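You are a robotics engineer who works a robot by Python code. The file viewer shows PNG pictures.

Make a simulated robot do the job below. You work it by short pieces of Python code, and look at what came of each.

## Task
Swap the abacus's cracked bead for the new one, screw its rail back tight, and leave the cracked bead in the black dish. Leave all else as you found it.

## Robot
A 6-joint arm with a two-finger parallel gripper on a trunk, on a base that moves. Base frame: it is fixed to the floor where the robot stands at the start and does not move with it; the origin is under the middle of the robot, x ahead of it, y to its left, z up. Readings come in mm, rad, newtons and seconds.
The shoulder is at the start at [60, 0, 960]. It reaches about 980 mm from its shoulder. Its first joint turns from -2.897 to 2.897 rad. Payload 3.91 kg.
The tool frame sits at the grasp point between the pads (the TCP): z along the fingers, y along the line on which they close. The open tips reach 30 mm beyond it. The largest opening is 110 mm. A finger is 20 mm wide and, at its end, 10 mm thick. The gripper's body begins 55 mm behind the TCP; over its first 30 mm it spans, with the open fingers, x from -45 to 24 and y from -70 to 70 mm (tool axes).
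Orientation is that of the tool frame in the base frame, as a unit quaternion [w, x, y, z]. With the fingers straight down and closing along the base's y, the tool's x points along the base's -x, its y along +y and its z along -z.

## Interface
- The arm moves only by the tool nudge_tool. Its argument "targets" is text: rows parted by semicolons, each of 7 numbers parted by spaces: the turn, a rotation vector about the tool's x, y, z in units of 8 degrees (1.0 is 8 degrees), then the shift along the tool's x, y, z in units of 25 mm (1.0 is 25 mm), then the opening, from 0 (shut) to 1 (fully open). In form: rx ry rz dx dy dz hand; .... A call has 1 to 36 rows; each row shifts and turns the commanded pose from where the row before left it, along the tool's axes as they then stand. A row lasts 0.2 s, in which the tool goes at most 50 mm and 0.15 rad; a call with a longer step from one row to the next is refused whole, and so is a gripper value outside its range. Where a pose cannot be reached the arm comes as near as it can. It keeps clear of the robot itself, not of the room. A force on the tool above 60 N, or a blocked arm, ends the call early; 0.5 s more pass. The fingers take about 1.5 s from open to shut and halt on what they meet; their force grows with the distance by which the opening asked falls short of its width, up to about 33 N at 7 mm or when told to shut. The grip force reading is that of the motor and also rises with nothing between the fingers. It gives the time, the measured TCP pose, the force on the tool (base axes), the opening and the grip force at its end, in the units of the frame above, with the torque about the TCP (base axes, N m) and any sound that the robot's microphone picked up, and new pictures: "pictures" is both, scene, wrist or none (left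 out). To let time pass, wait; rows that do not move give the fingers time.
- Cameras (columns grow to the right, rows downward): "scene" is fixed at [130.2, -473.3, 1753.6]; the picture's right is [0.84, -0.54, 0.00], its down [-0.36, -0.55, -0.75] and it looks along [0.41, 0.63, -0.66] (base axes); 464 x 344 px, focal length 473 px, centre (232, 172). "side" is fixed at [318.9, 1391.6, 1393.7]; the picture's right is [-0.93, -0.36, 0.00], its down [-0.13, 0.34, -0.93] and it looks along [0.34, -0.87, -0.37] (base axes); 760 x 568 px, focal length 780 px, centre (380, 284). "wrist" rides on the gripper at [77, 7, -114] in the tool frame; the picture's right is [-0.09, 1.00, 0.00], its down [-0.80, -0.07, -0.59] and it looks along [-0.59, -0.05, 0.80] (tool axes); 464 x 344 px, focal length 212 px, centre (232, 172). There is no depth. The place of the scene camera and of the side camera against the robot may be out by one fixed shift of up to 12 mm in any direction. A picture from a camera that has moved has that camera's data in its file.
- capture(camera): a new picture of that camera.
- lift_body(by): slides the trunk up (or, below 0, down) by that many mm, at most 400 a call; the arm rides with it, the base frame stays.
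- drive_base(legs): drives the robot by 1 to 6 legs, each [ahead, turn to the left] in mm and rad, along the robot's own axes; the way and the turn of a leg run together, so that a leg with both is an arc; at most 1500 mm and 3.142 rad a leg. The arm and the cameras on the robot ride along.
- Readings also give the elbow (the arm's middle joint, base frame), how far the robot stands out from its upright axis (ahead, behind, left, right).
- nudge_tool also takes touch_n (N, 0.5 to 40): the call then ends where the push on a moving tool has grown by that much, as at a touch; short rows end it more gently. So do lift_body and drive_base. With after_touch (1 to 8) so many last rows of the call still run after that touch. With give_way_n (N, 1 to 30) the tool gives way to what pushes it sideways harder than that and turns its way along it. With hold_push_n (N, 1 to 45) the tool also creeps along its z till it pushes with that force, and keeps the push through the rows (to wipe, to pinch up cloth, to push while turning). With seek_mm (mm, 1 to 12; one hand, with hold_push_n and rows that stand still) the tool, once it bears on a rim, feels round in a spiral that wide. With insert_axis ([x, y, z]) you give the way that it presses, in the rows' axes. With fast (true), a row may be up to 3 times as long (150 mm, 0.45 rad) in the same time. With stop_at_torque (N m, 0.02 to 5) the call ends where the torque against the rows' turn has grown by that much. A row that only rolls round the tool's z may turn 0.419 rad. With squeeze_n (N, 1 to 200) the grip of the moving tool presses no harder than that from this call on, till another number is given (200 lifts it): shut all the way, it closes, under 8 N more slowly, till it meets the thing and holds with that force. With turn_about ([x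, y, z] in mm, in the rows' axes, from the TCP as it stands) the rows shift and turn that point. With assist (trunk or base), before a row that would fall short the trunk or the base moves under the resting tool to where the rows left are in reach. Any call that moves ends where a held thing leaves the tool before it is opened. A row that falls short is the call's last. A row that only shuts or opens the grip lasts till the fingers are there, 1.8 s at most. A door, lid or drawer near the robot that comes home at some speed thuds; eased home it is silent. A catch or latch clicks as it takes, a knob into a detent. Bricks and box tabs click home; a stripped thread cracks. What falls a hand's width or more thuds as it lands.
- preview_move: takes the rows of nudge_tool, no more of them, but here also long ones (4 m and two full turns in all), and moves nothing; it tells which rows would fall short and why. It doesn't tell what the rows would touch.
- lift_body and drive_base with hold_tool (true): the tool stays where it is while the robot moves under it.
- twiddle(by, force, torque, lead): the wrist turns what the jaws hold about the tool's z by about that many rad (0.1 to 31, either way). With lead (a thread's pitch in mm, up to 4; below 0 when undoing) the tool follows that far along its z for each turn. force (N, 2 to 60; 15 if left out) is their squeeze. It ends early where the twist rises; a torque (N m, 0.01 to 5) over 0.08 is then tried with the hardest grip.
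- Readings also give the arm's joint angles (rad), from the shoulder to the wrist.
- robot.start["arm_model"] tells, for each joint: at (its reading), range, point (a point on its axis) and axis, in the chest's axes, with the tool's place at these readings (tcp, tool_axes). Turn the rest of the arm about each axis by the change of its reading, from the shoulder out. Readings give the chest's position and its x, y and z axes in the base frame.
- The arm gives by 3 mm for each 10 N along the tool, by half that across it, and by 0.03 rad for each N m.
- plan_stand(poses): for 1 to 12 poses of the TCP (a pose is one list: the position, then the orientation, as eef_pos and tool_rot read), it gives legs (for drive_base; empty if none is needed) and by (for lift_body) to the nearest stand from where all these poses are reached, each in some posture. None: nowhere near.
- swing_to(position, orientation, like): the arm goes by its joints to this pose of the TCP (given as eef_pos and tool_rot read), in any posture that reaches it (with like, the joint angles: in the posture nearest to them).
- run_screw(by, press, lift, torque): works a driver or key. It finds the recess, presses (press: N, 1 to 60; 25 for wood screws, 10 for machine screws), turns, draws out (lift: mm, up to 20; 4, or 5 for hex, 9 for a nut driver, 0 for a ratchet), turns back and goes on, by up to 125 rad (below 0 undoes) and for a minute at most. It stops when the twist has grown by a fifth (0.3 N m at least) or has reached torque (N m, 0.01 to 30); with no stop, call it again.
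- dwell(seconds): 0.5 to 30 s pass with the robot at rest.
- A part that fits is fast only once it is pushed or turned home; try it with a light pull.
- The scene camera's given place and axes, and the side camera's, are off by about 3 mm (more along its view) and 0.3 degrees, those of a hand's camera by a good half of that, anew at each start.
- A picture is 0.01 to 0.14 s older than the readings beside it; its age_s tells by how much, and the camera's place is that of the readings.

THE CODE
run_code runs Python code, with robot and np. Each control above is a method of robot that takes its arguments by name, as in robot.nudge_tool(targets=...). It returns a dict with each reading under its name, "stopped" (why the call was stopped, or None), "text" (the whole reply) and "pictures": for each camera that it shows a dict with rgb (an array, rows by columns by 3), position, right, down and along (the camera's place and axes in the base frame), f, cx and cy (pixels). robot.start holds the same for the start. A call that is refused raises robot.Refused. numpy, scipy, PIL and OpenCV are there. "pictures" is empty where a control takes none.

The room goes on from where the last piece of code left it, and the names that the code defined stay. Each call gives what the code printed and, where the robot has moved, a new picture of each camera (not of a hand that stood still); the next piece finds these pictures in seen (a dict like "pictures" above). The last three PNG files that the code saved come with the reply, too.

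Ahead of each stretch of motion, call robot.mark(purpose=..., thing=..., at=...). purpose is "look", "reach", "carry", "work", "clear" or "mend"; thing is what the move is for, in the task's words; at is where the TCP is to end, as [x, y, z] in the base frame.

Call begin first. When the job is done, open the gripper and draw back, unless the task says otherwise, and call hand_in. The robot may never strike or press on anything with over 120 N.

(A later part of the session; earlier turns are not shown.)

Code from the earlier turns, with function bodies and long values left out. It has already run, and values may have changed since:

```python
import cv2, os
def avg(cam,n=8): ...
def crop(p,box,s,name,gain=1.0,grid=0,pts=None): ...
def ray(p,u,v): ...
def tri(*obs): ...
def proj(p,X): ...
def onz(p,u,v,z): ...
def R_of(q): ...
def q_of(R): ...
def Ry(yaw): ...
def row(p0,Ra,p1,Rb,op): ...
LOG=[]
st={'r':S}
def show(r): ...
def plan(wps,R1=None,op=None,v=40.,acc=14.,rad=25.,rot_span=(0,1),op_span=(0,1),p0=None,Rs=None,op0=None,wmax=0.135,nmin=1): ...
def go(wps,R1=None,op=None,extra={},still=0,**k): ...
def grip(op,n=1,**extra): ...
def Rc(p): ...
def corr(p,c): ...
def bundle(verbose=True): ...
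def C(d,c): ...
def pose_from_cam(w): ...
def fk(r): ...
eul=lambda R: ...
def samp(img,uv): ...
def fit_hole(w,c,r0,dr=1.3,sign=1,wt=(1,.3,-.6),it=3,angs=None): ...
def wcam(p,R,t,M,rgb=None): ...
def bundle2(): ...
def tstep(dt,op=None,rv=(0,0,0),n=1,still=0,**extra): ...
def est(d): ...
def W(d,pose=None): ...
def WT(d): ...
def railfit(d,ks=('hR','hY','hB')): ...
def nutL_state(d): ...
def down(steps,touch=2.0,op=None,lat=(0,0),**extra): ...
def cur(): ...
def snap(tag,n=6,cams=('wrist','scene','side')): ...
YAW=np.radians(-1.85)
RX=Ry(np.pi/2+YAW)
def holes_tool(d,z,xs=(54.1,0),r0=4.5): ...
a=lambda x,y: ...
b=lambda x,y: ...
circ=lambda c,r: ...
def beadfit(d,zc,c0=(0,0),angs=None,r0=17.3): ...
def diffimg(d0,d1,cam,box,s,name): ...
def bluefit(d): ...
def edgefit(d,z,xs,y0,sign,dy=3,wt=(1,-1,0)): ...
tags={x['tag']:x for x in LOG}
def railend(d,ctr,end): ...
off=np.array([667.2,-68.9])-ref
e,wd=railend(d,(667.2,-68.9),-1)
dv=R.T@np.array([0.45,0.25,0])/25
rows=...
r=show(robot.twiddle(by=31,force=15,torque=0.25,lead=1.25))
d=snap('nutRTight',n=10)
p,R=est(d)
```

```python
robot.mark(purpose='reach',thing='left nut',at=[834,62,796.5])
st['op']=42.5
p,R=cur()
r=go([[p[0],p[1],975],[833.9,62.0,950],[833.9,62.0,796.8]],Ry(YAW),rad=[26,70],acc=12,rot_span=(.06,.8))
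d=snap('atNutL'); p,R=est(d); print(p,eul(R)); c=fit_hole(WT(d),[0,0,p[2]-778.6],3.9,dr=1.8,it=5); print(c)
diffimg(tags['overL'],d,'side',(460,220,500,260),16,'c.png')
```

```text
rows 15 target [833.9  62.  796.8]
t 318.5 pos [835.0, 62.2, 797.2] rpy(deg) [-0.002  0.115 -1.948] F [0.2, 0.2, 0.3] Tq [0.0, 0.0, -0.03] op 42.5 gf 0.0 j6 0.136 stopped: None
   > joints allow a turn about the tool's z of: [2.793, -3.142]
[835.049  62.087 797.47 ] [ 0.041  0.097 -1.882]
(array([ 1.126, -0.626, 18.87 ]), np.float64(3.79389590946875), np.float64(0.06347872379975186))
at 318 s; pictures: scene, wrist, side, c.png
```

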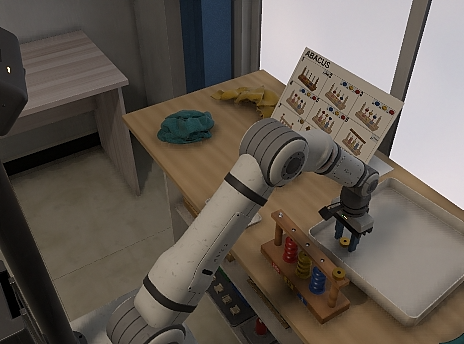

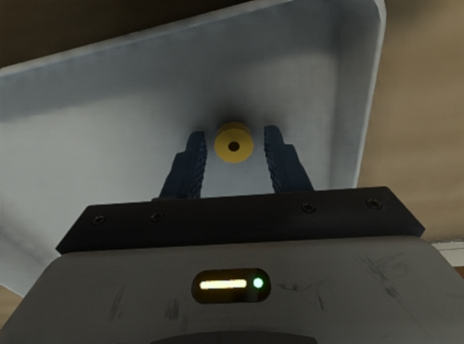

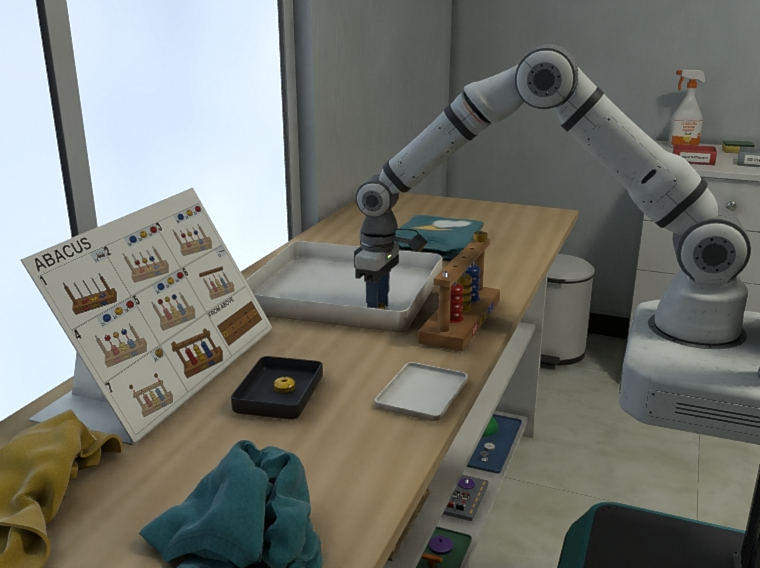

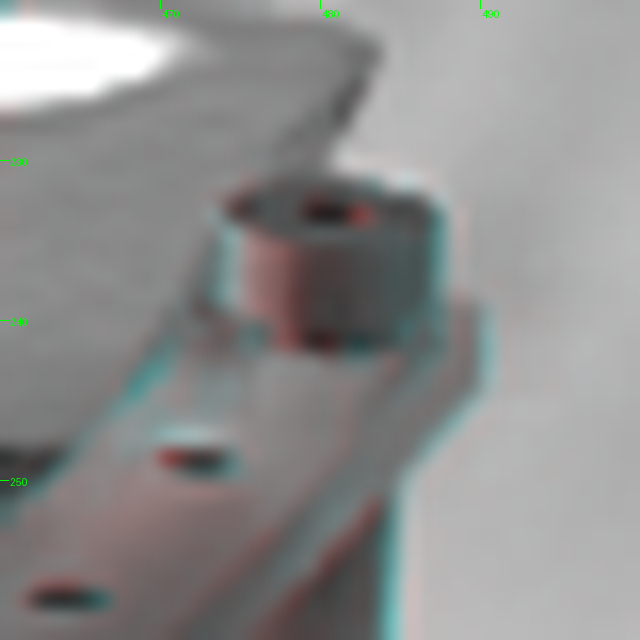

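```python
tstep([1.0,-0.5,0.5],op=35)
grip(0,squeeze_n=20)
d=snap('gripNutL',cams=('wrist',)); p,R=est(d); cN=fit_hole(WT(d),[0,0,p[2]-778.6],3.9,dr=1.8); print(p,cN)
robot.mark(purpose='carry',thing='left nut, onto its stud',at=[674,147.5,932])
r=go([[p[0],p[1],980],[674,147.4,992],[674,147.4,970]],RX,rad=[85,18],acc=12,rot_span=(.1,.9))
d=snap('nutLOver',n=10); p,R=est(d); print(p,eul(R)); w=W(d)
print(fit_hole(w,[672.3,93.3,891.8],4.4,dr=1.2,wt=(1,.2,-1),it=5))
crop(d['wrist'],(190,40,280,170),9,'a.png',1.8,10,pts=proj(w,np.array([[p[0],p[1],z] for z in (891.8,902)])))
```

```text
t 319.1 pos [834.4, 61.8, 797.5] rpy(deg) [-0.002  0.115 -1.948] F [0.3, -0.5, -0.6] Tq [-0.04, 0.0, 0.02] op 36.6 gf 0.0 j6 0.136 stopped: None
   > joints allow a turn about the tool's z of: [2.793, -3.142]
t 320.1 pos [832.3, 60.2, 796.6] rpy(deg) [-0.002  0.115 -1.948] F [-0.1, -1.8, 0.7] Tq [-0.03, 0.0, 0.03] op 27.3 gf 18.9 j6 0.136 stopped: None
   > mean force: [-0.3, -0.04, 0.03]
   > joints allow a turn about the tool's z of: [2.793, -3.142]
[833.429  60.634 797.108] (array([-0.71 , -0.051, 18.508]), np.float64(3.752197517889995), np.float64(0.05603907882497568))
rows 18 target [674.  147.4 970. ]
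t 324.2 pos [674.9, 148.9, 969.1] rpy(deg) [-0.08  -0.082 88.217] F [0.4, 0.0, -0.5] Tq [-0.01, 0.0, 0.01] op 27.3 gf 18.6 j6 -1.204 stopped: None
   > joints allow a turn about the tool's z of: [4.189, -1.745]
[674.275 148.777 968.815] [-0.033 -0.112 88.214]
(array([673.184,  92.796, 891.8  ]), np.float64(4.412079090523825), np.float64(0.24283902197453797))
at 324 s; pictures: scene, wrist, side, a.png
```

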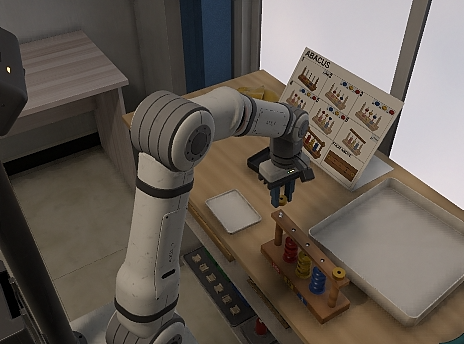

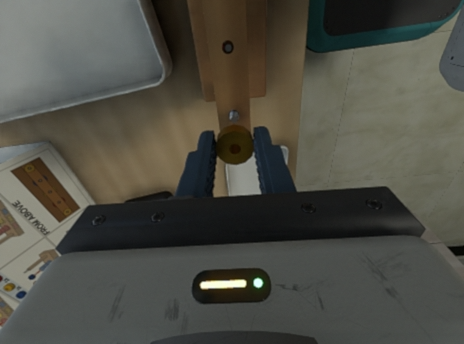

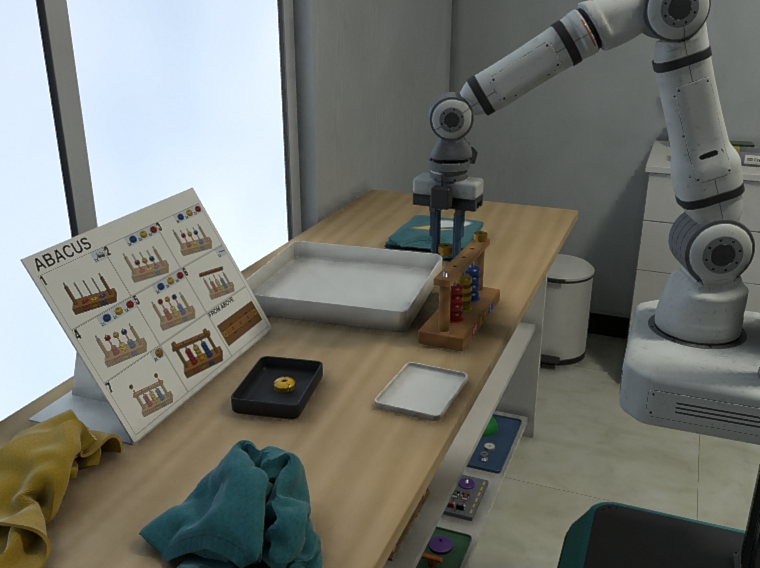

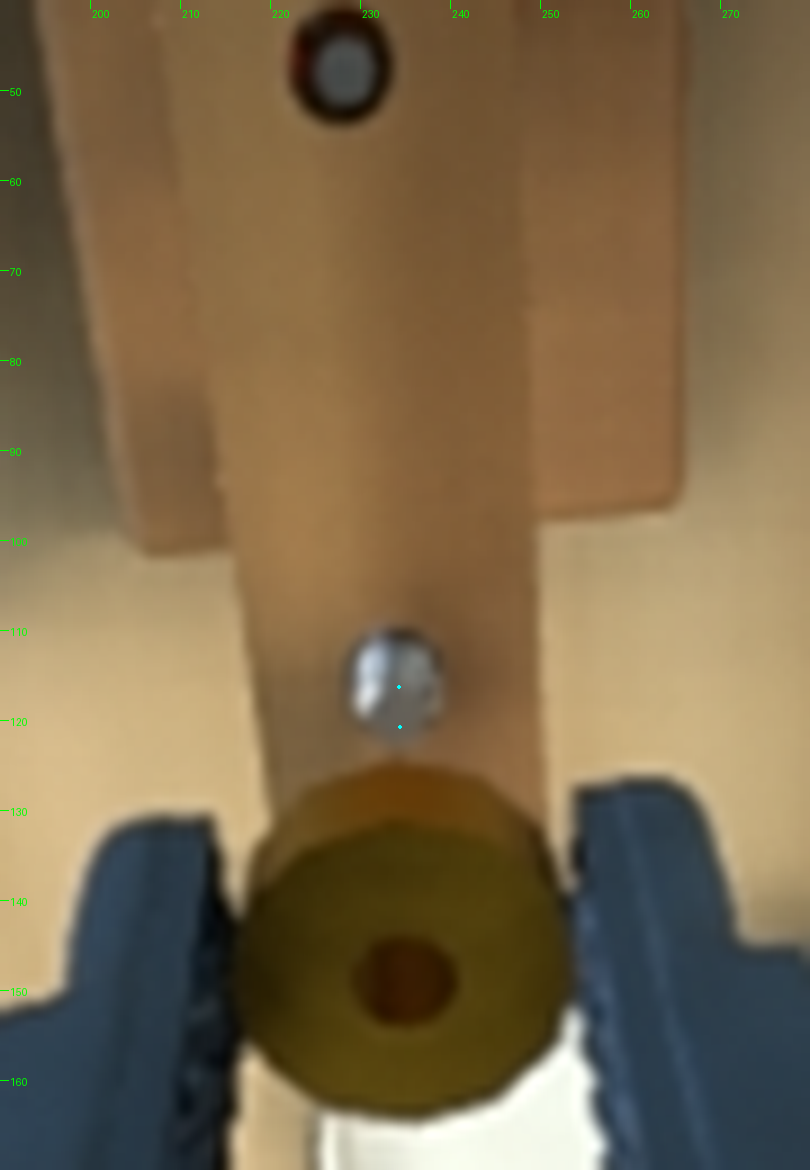

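```python
r=go([[674.6,146.6,955],[674.6,146.6,940.5]],RX,v=12,acc=6)
def studL_err(d):
    p,R=est(d); c=fit_hole(W(d),[673,92.8,891.8],4.4,dr=1.2,wt=(1,.2,-1),it=5)
    e=c[0][:2]+[1.45,54.4]-(p+R@[-0.7,0,34])[:2]; print(p,eul(R),c,'stud-nut',e); return e
d=snap('nutLOver2',n=10,cams=('wrist',)); e=studL_err(d)
if np.linalg.norm(e)<1.3:
    r=down([1.0]*15,touch=2.5,lat=tuple(0.7*e))
    d=snap('nutLTouch',n=10); e=studL_err(d)
    crop(d['side'],(420,235,475,295),14,'c.png',1.6,10)
```

```text
rows 5 target [674.6 146.6 940.5]
t 325.6 pos [675.1, 145.5, 943.6] rpy(deg) [-0.08  -0.082 88.217] F [-0.6, -0.3, -1.2] Tq [0.01, -0.02, 0.0] op 27.3 gf 18.3 j6 -1.211 stopped: None
   > joints allow a turn about the tool's z of: [4.189, -1.745]
[674.743 145.575 942.147] [-0.077 -0.03  88.181] (array([672.878,  92.638, 891.8  ]), np.float64(4.473649738551644), np.float64(0.07382294448330592)) stud-nut [-0.483  0.747]
t 328.2 pos [674.0, 148.2, 931.8] rpy(deg) [ 0.082 -0.08  88.217] F [-0.5, 0.0, 0.6] Tq [0.04, 0.03, -0.01] op 27.3 gf 18.0 j6 -1.211 stopped: stopped in row 11: the force on the tool changed by as much as was asked; the commanded pose now lies on the row's line, as far along as the tool got
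   > joints allow a turn about the tool's z of: [4.189, -1.745]
   > stopped in row 11: the force on the tool changed by as much as was asked; the commanded pose now lies on the row's line, as far along as the tool got
[674.167 146.754 931.707] [-0.019 -0.094 88.223] (array([672.683,  92.894, 891.8  ]), np.float64(4.400021488294938), np.float64(0.318647389419575)) stud-nut [-0.069 -0.214]
at 328 s; pictures: scene, wrist, side, c.png
```

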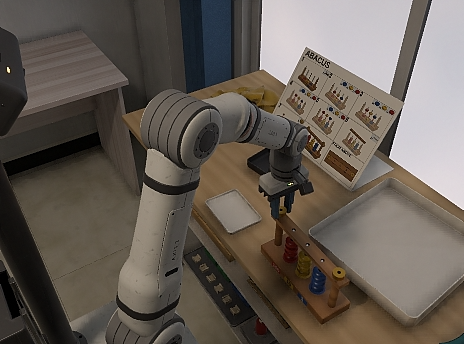

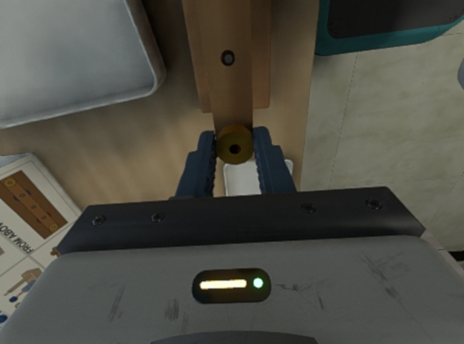

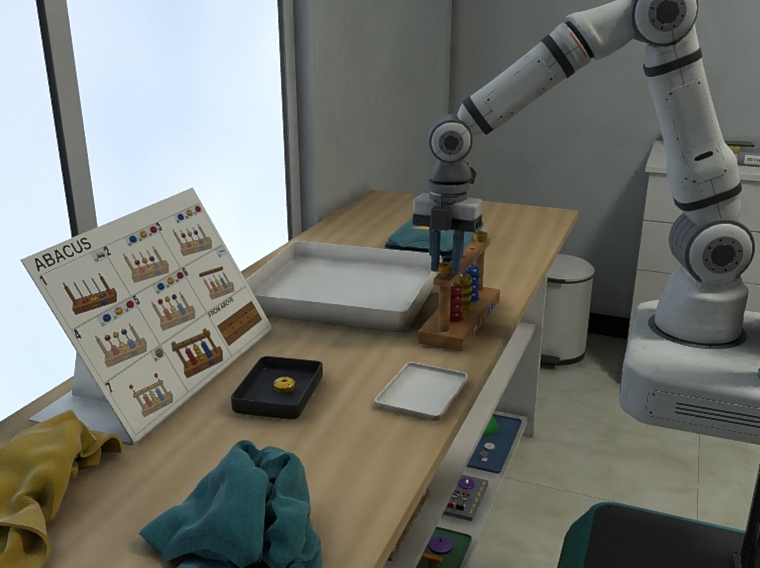

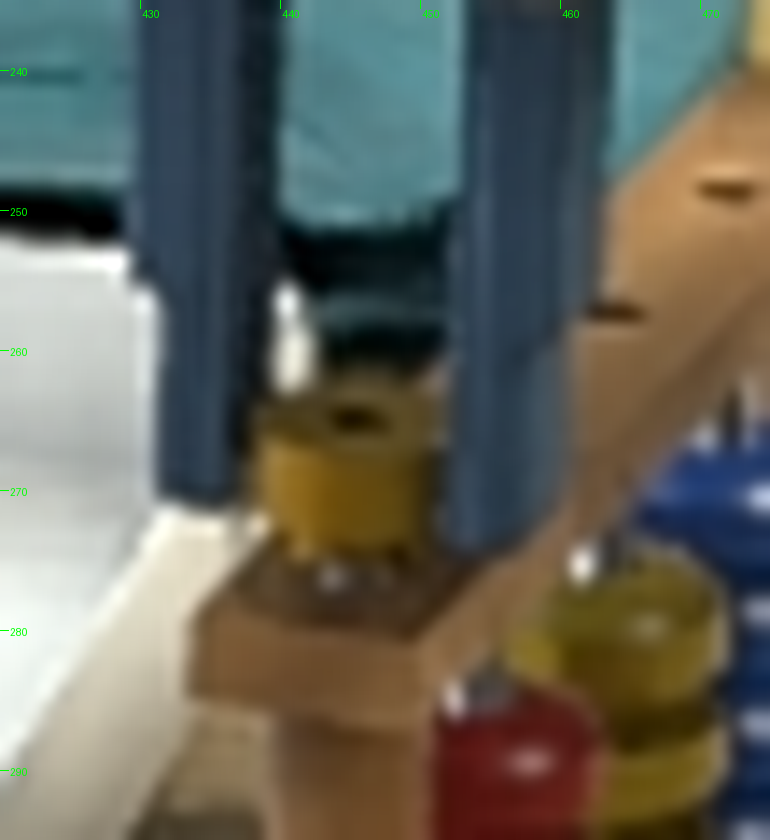

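```python
robot.mark(purpose='work',thing='left nut, screw down tight',at=[674.2,147.2,926.6])
rows=['0 0 0 0 0 0 0']*2+['0 0 1.2 0 0 0 0']+['0 0 2.4 0 0 0 0']*10+['0 0 1.2 0 0 0 0']
r=show(robot.nudge_tool(targets='; '.join(rows),hold_push_n=4,stop_at_torque=0.15,turn_about=[-0.5,0,0]))
d=snap('nutLStart',n=6); p,R=est(d); print(p,eul(R)); print(fit_hole(WT(d),[0,0,18.5],3.9,dr=1.8))
if r['stopped'] is None and p[2]<932:
    r=show(robot.twiddle(by=31,force=15,torque=0.25,lead=1.25)); st['op']=r['opening']
    d=snap('nutLTight',n=10); p,R=est(d); print(p,eul(R)); print(fit_hole(WT(d),[0,0,p[2]-908.6],3.9,dr=1.8))
crop(d['wrist'],(190,85,280,195),8,'a.png',1.8,10)
crop(d['side'],(420,235,475,295),14,'c.png',1.6,10)
diffimg(tags['start'],d,'side',(415,225,515,355),7,'b.png')
```

```text
t 331.4 pos [675.2, 147.6, 931.3] rpy(deg) [   0.155    0.047 -123.437] F [1.1, 2.4, 1.3] Tq [-0.01, -0.07, 0.02] op 27.3 gf 18.2 j6 2.492 stopped: None
   > joints allow a turn about the tool's z of: [0.524, -5.411]
[675.169 147.549 931.536] [   0.203    0.054 -123.552]
(array([-0.856, -0.044, 18.5  ]), np.float64(3.7281050881716604), np.float64(0.07442125283201811))
t 398.7 pos [674.7, 146.2, 925.2] rpy(deg) [-0.145 -0.178 78.143] F [-1.7, -0.2, -0.1] Tq [0.02, 0.03, 0.01] op 42.2 gf 0.0 j6 -1.035 stopped: the twist at the wrist rose to the torque asked for
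   > mean force: [0.09, 0.11, 0.14]
   > fingers rolled: 22.637
   > strokes: 11
   > stopped: the twist at the wrist rose to the torque asked for
[674.323 146.827 925.083] [-0.118 -0.177 78.175]
(array([-0.537, -0.054, 16.483]), np.float64(3.9086873467062926), np.float64(0.12165292731382452))
at 399 s; pictures: scene, wrist, side, a.png, c.png, b.png
```

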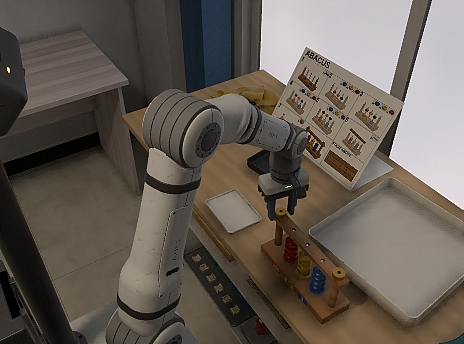

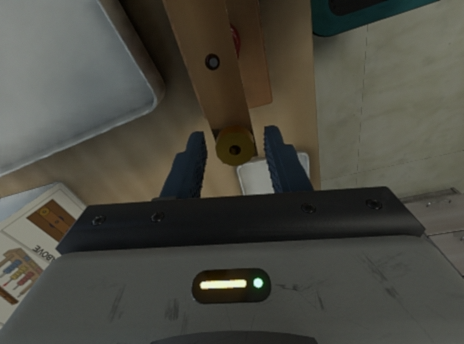

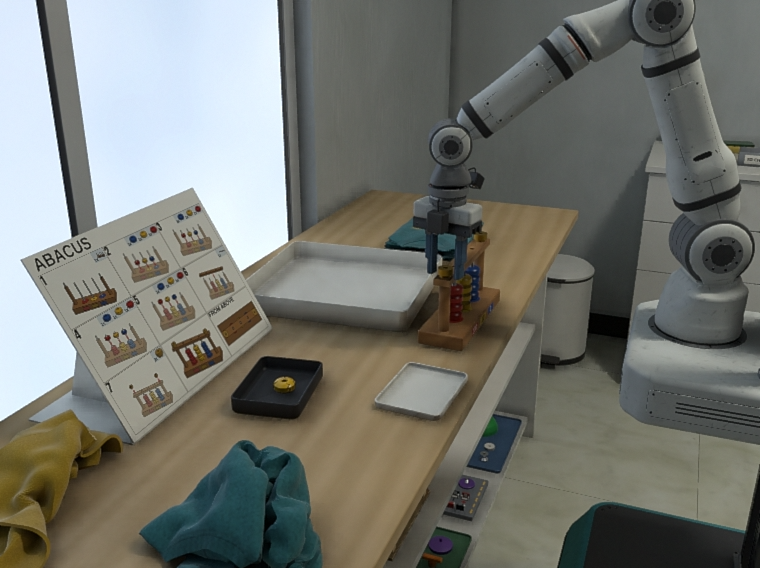

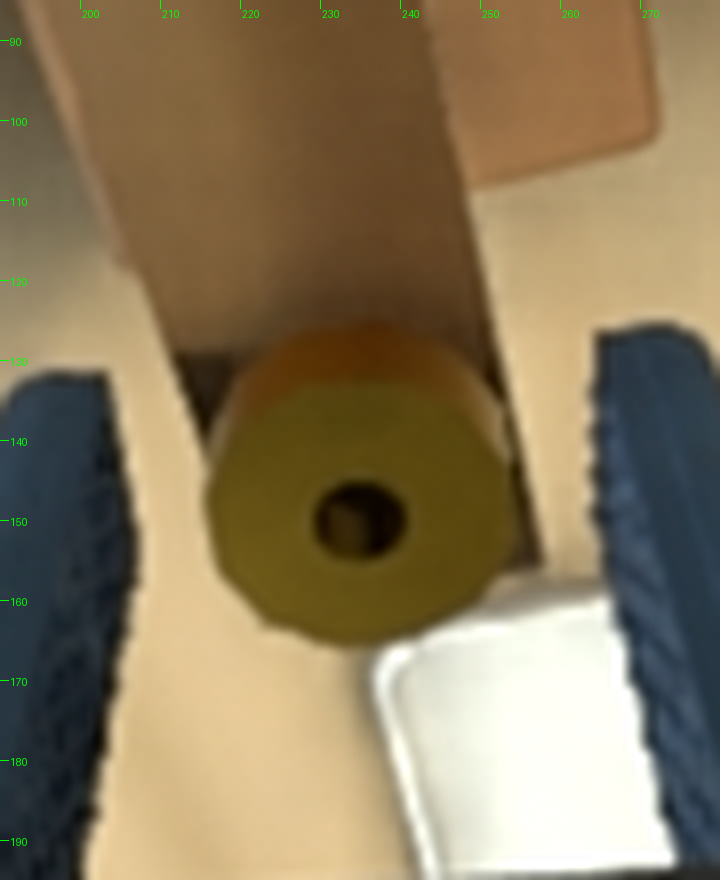

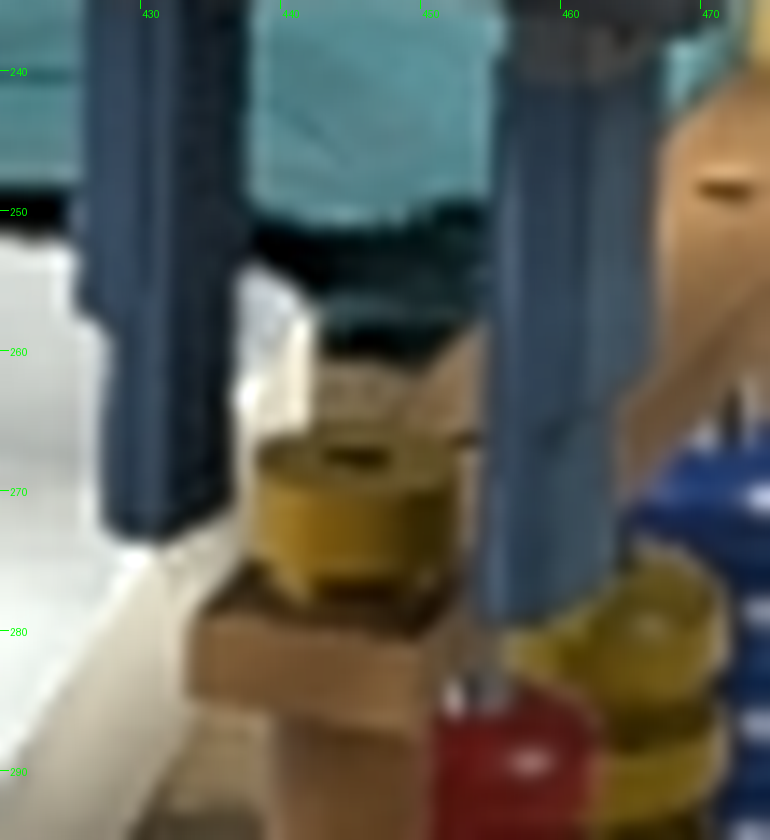

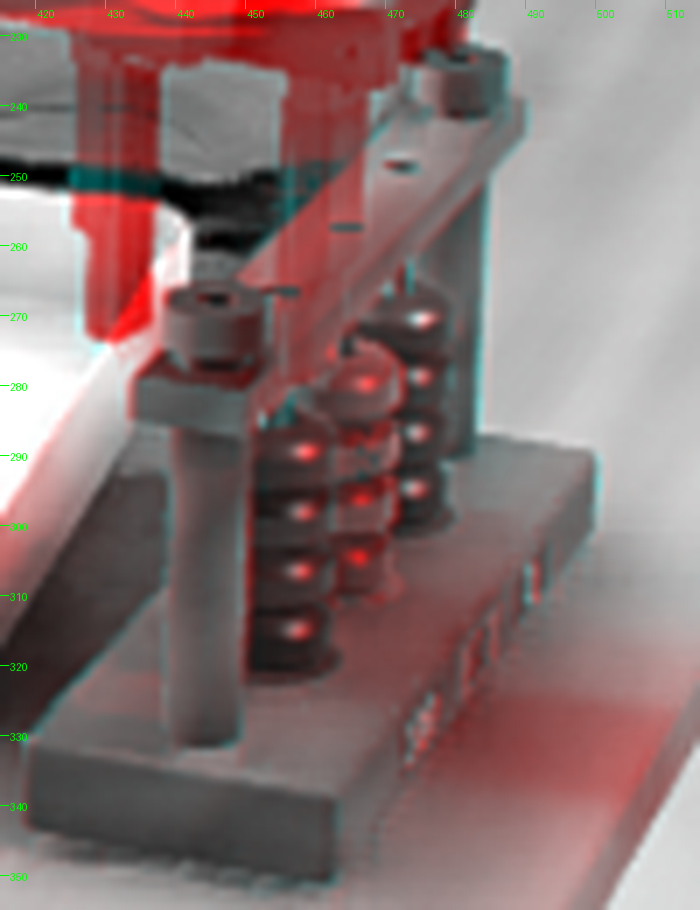

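```python
robot.mark(purpose='clear',thing='abacus',at=[560,200,1060])
p,R=cur()
r=go([[p[0],p[1],1020],[560,200,1060]],R,op=110,op_span=(0.1,1),rad=[55],acc=12,extra={'squeeze_n':200})
d=snap('final',n=12)
def shift(d0,d1,cam,box):
    f=lambda d:cv2.GaussianBlur(cv2.resize(d[cam]['rgb'][box[1]:box[3],box[0]:box[2]].astype(np.float32).mean(2),None,fx=4,fy=4,interpolation=cv2.INTER_CUBIC),(0,0),1)
    cc,M=cv2.findTransformECC(f(d0),f(d1),np.eye(2,3,dtype=np.float32),cv2.MOTION_TRANSLATION); return round(cc,3),M[:,2]/4
for k,cam,box in (('nutL','side',(436,262,456,279)),('nutR','side',(471,228,490,243)),('railL','side',(431,278,452,290)),('base','side',(415,325,470,355)),('nutL','scene',(272,205,289,219)),('nutR','scene',(329,264,348,281)),('holeR','scene',(288,225,298,235)),('holeB','scene',(316,255,327,266)),('smalltray','side',(368,395,470,425)),('dish','side',(228,398,330,425)),('bigtray','side',(250,295,412,335))):
    print(k,cam,shift(LOG[0],d,cam,box))
crop(d['scene'],(235,135,365,330),6,'a.png',1.5)
crop(d['side'],(225,215,515,430),4,'b.png',1.5)
diffimg(LOG[0],d,'side',(0,170,600,568),2,'c.png')
```

```text
rows 9 target [ 560  200 1060]
t 401.0 pos [560.4, 200.4, 1059.2] rpy(deg) [-0.322 -0.033 78.232] F [0.3, 0.6, 0.0] Tq [0.0, 0.02, 0.02] op 109.6 gf 0.1 j6 -0.792 stopped: None
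   > joints allow a turn about the tool's z of: [3.665, -2.094]
nutL side (0.939, array([-0.34 , -0.115], dtype=float32))
nutR side (0.95, array([-0.679, -0.099], dtype=float32))
railL side (0.972, array([-0.954, -0.034], dtype=float32))
base side (0.965, array([-0.657, -0.215], dtype=float32))
nutL scene (0.857, array([ 0.677, -0.098], dtype=float32))
nutR scene (0.958, array([ 0.303, -0.155], dtype=float32))
holeR scene (0.931, array([ 0.783, -0.234], dtype=float32))
holeB scene (0.919, array([ 0.497, -0.167], dtype=float32))
smalltray side (0.933, array([1.692, 0.225], dtype=float32))
dish side (0.995, array([-0.692, -0.106], dtype=float32))
bigtray side (0.982, array([-0.095, -0.098], dtype=float32))
at 401 s; pictures: scene, wrist, side, a.png, b.png, c.png
```

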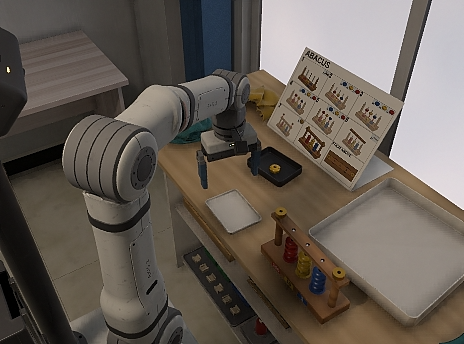

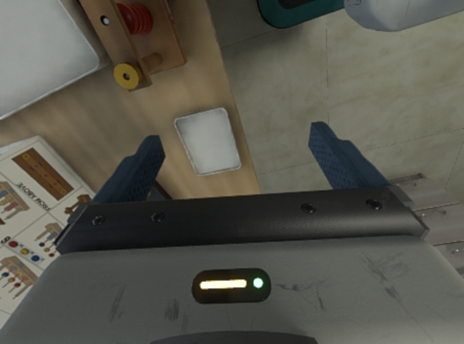

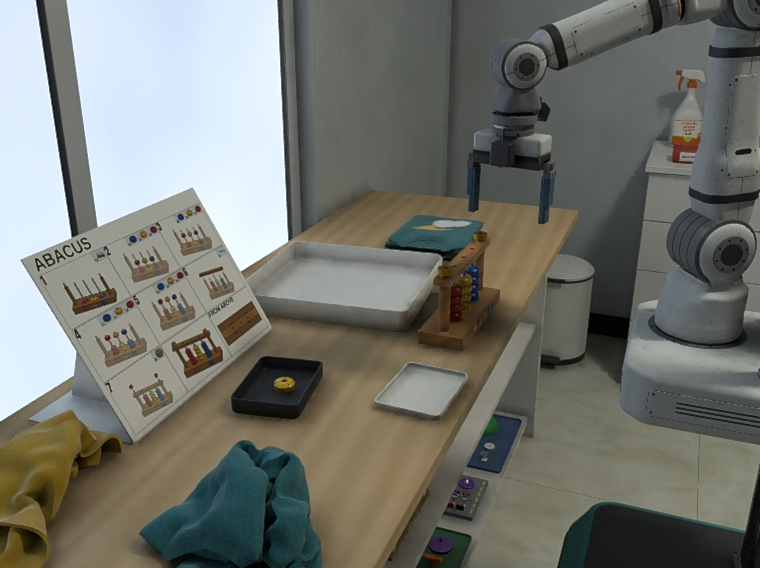

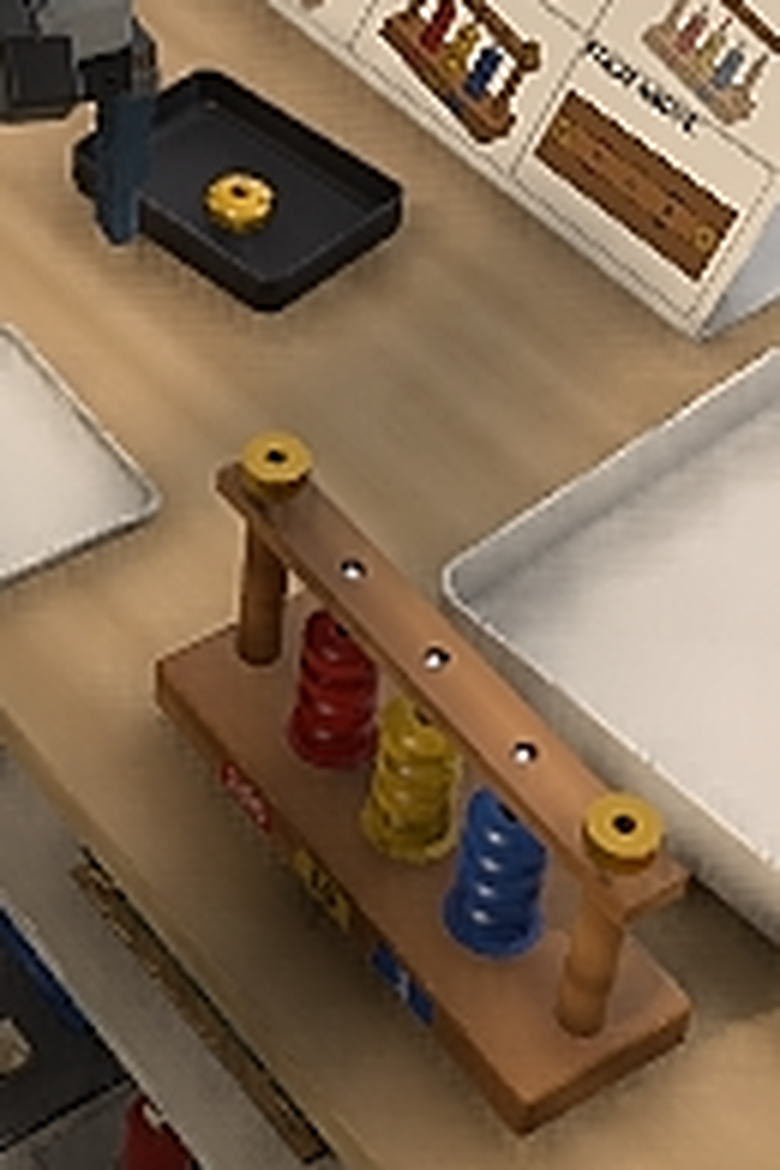

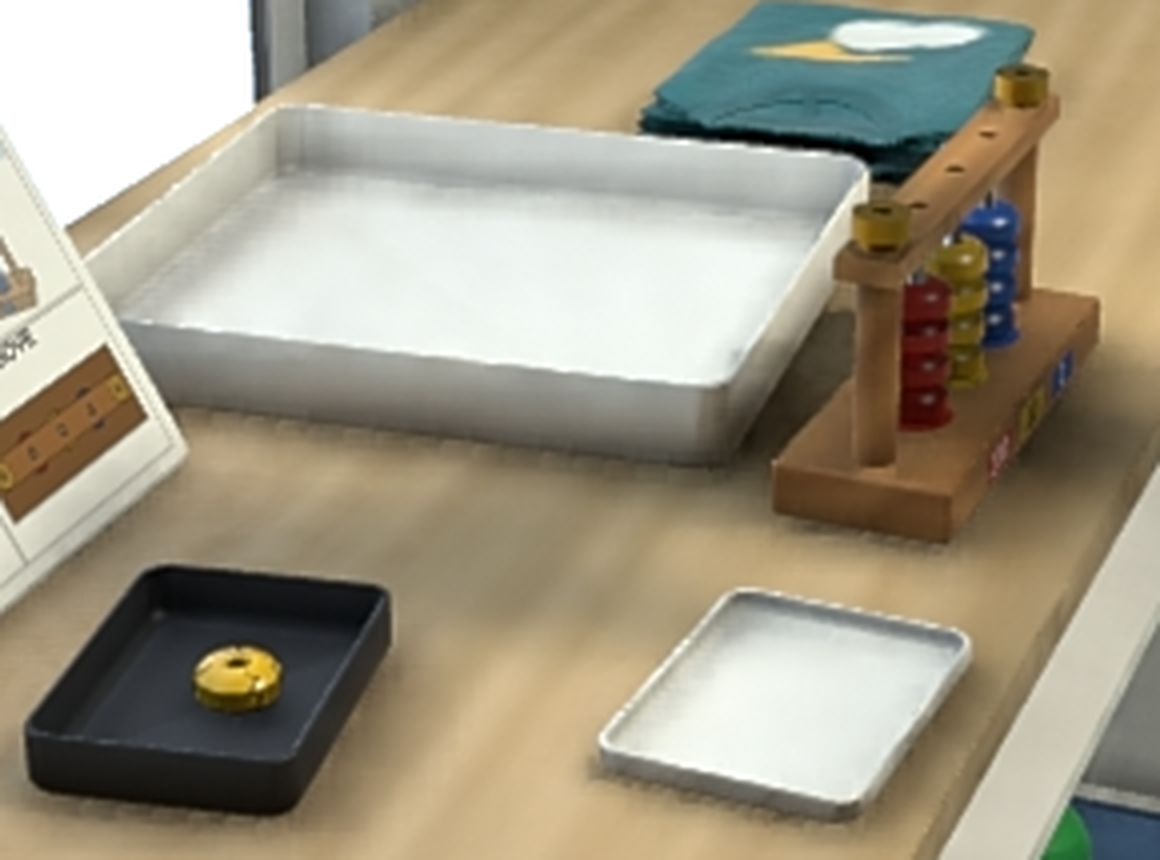

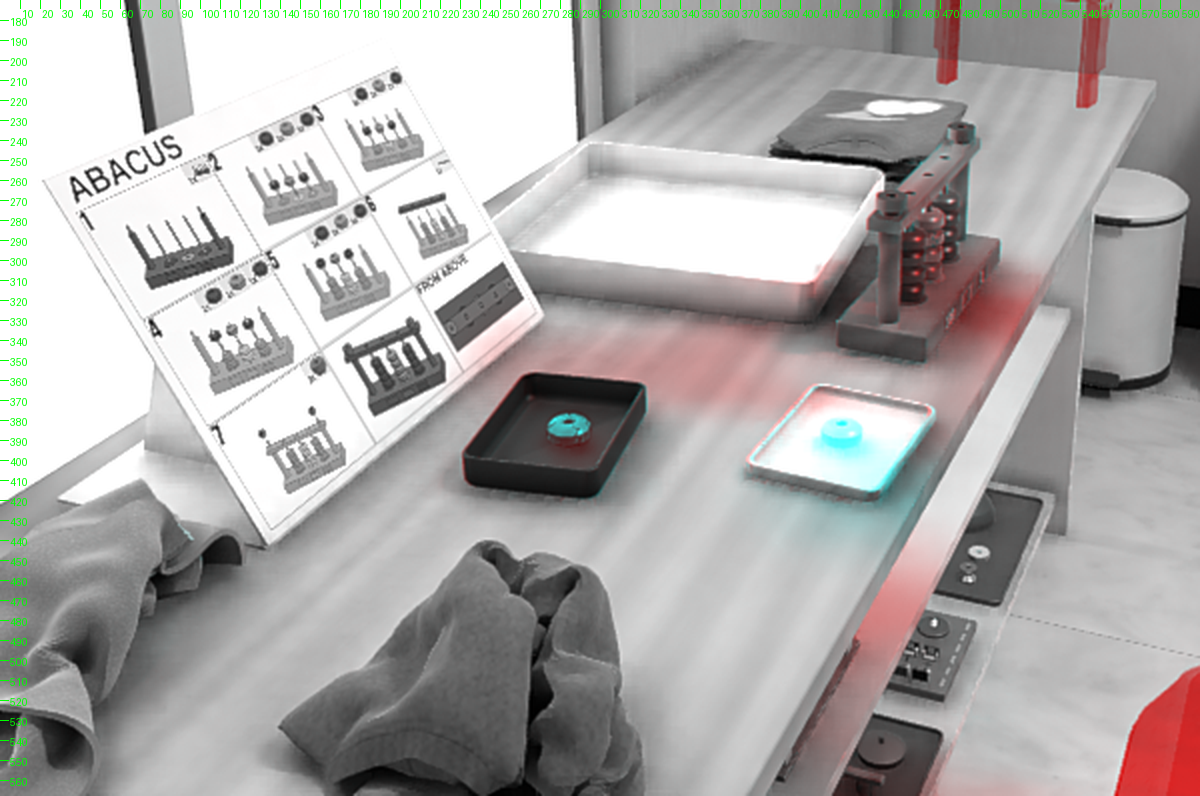

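Request:
hand_in()

```text
Handed in.
```

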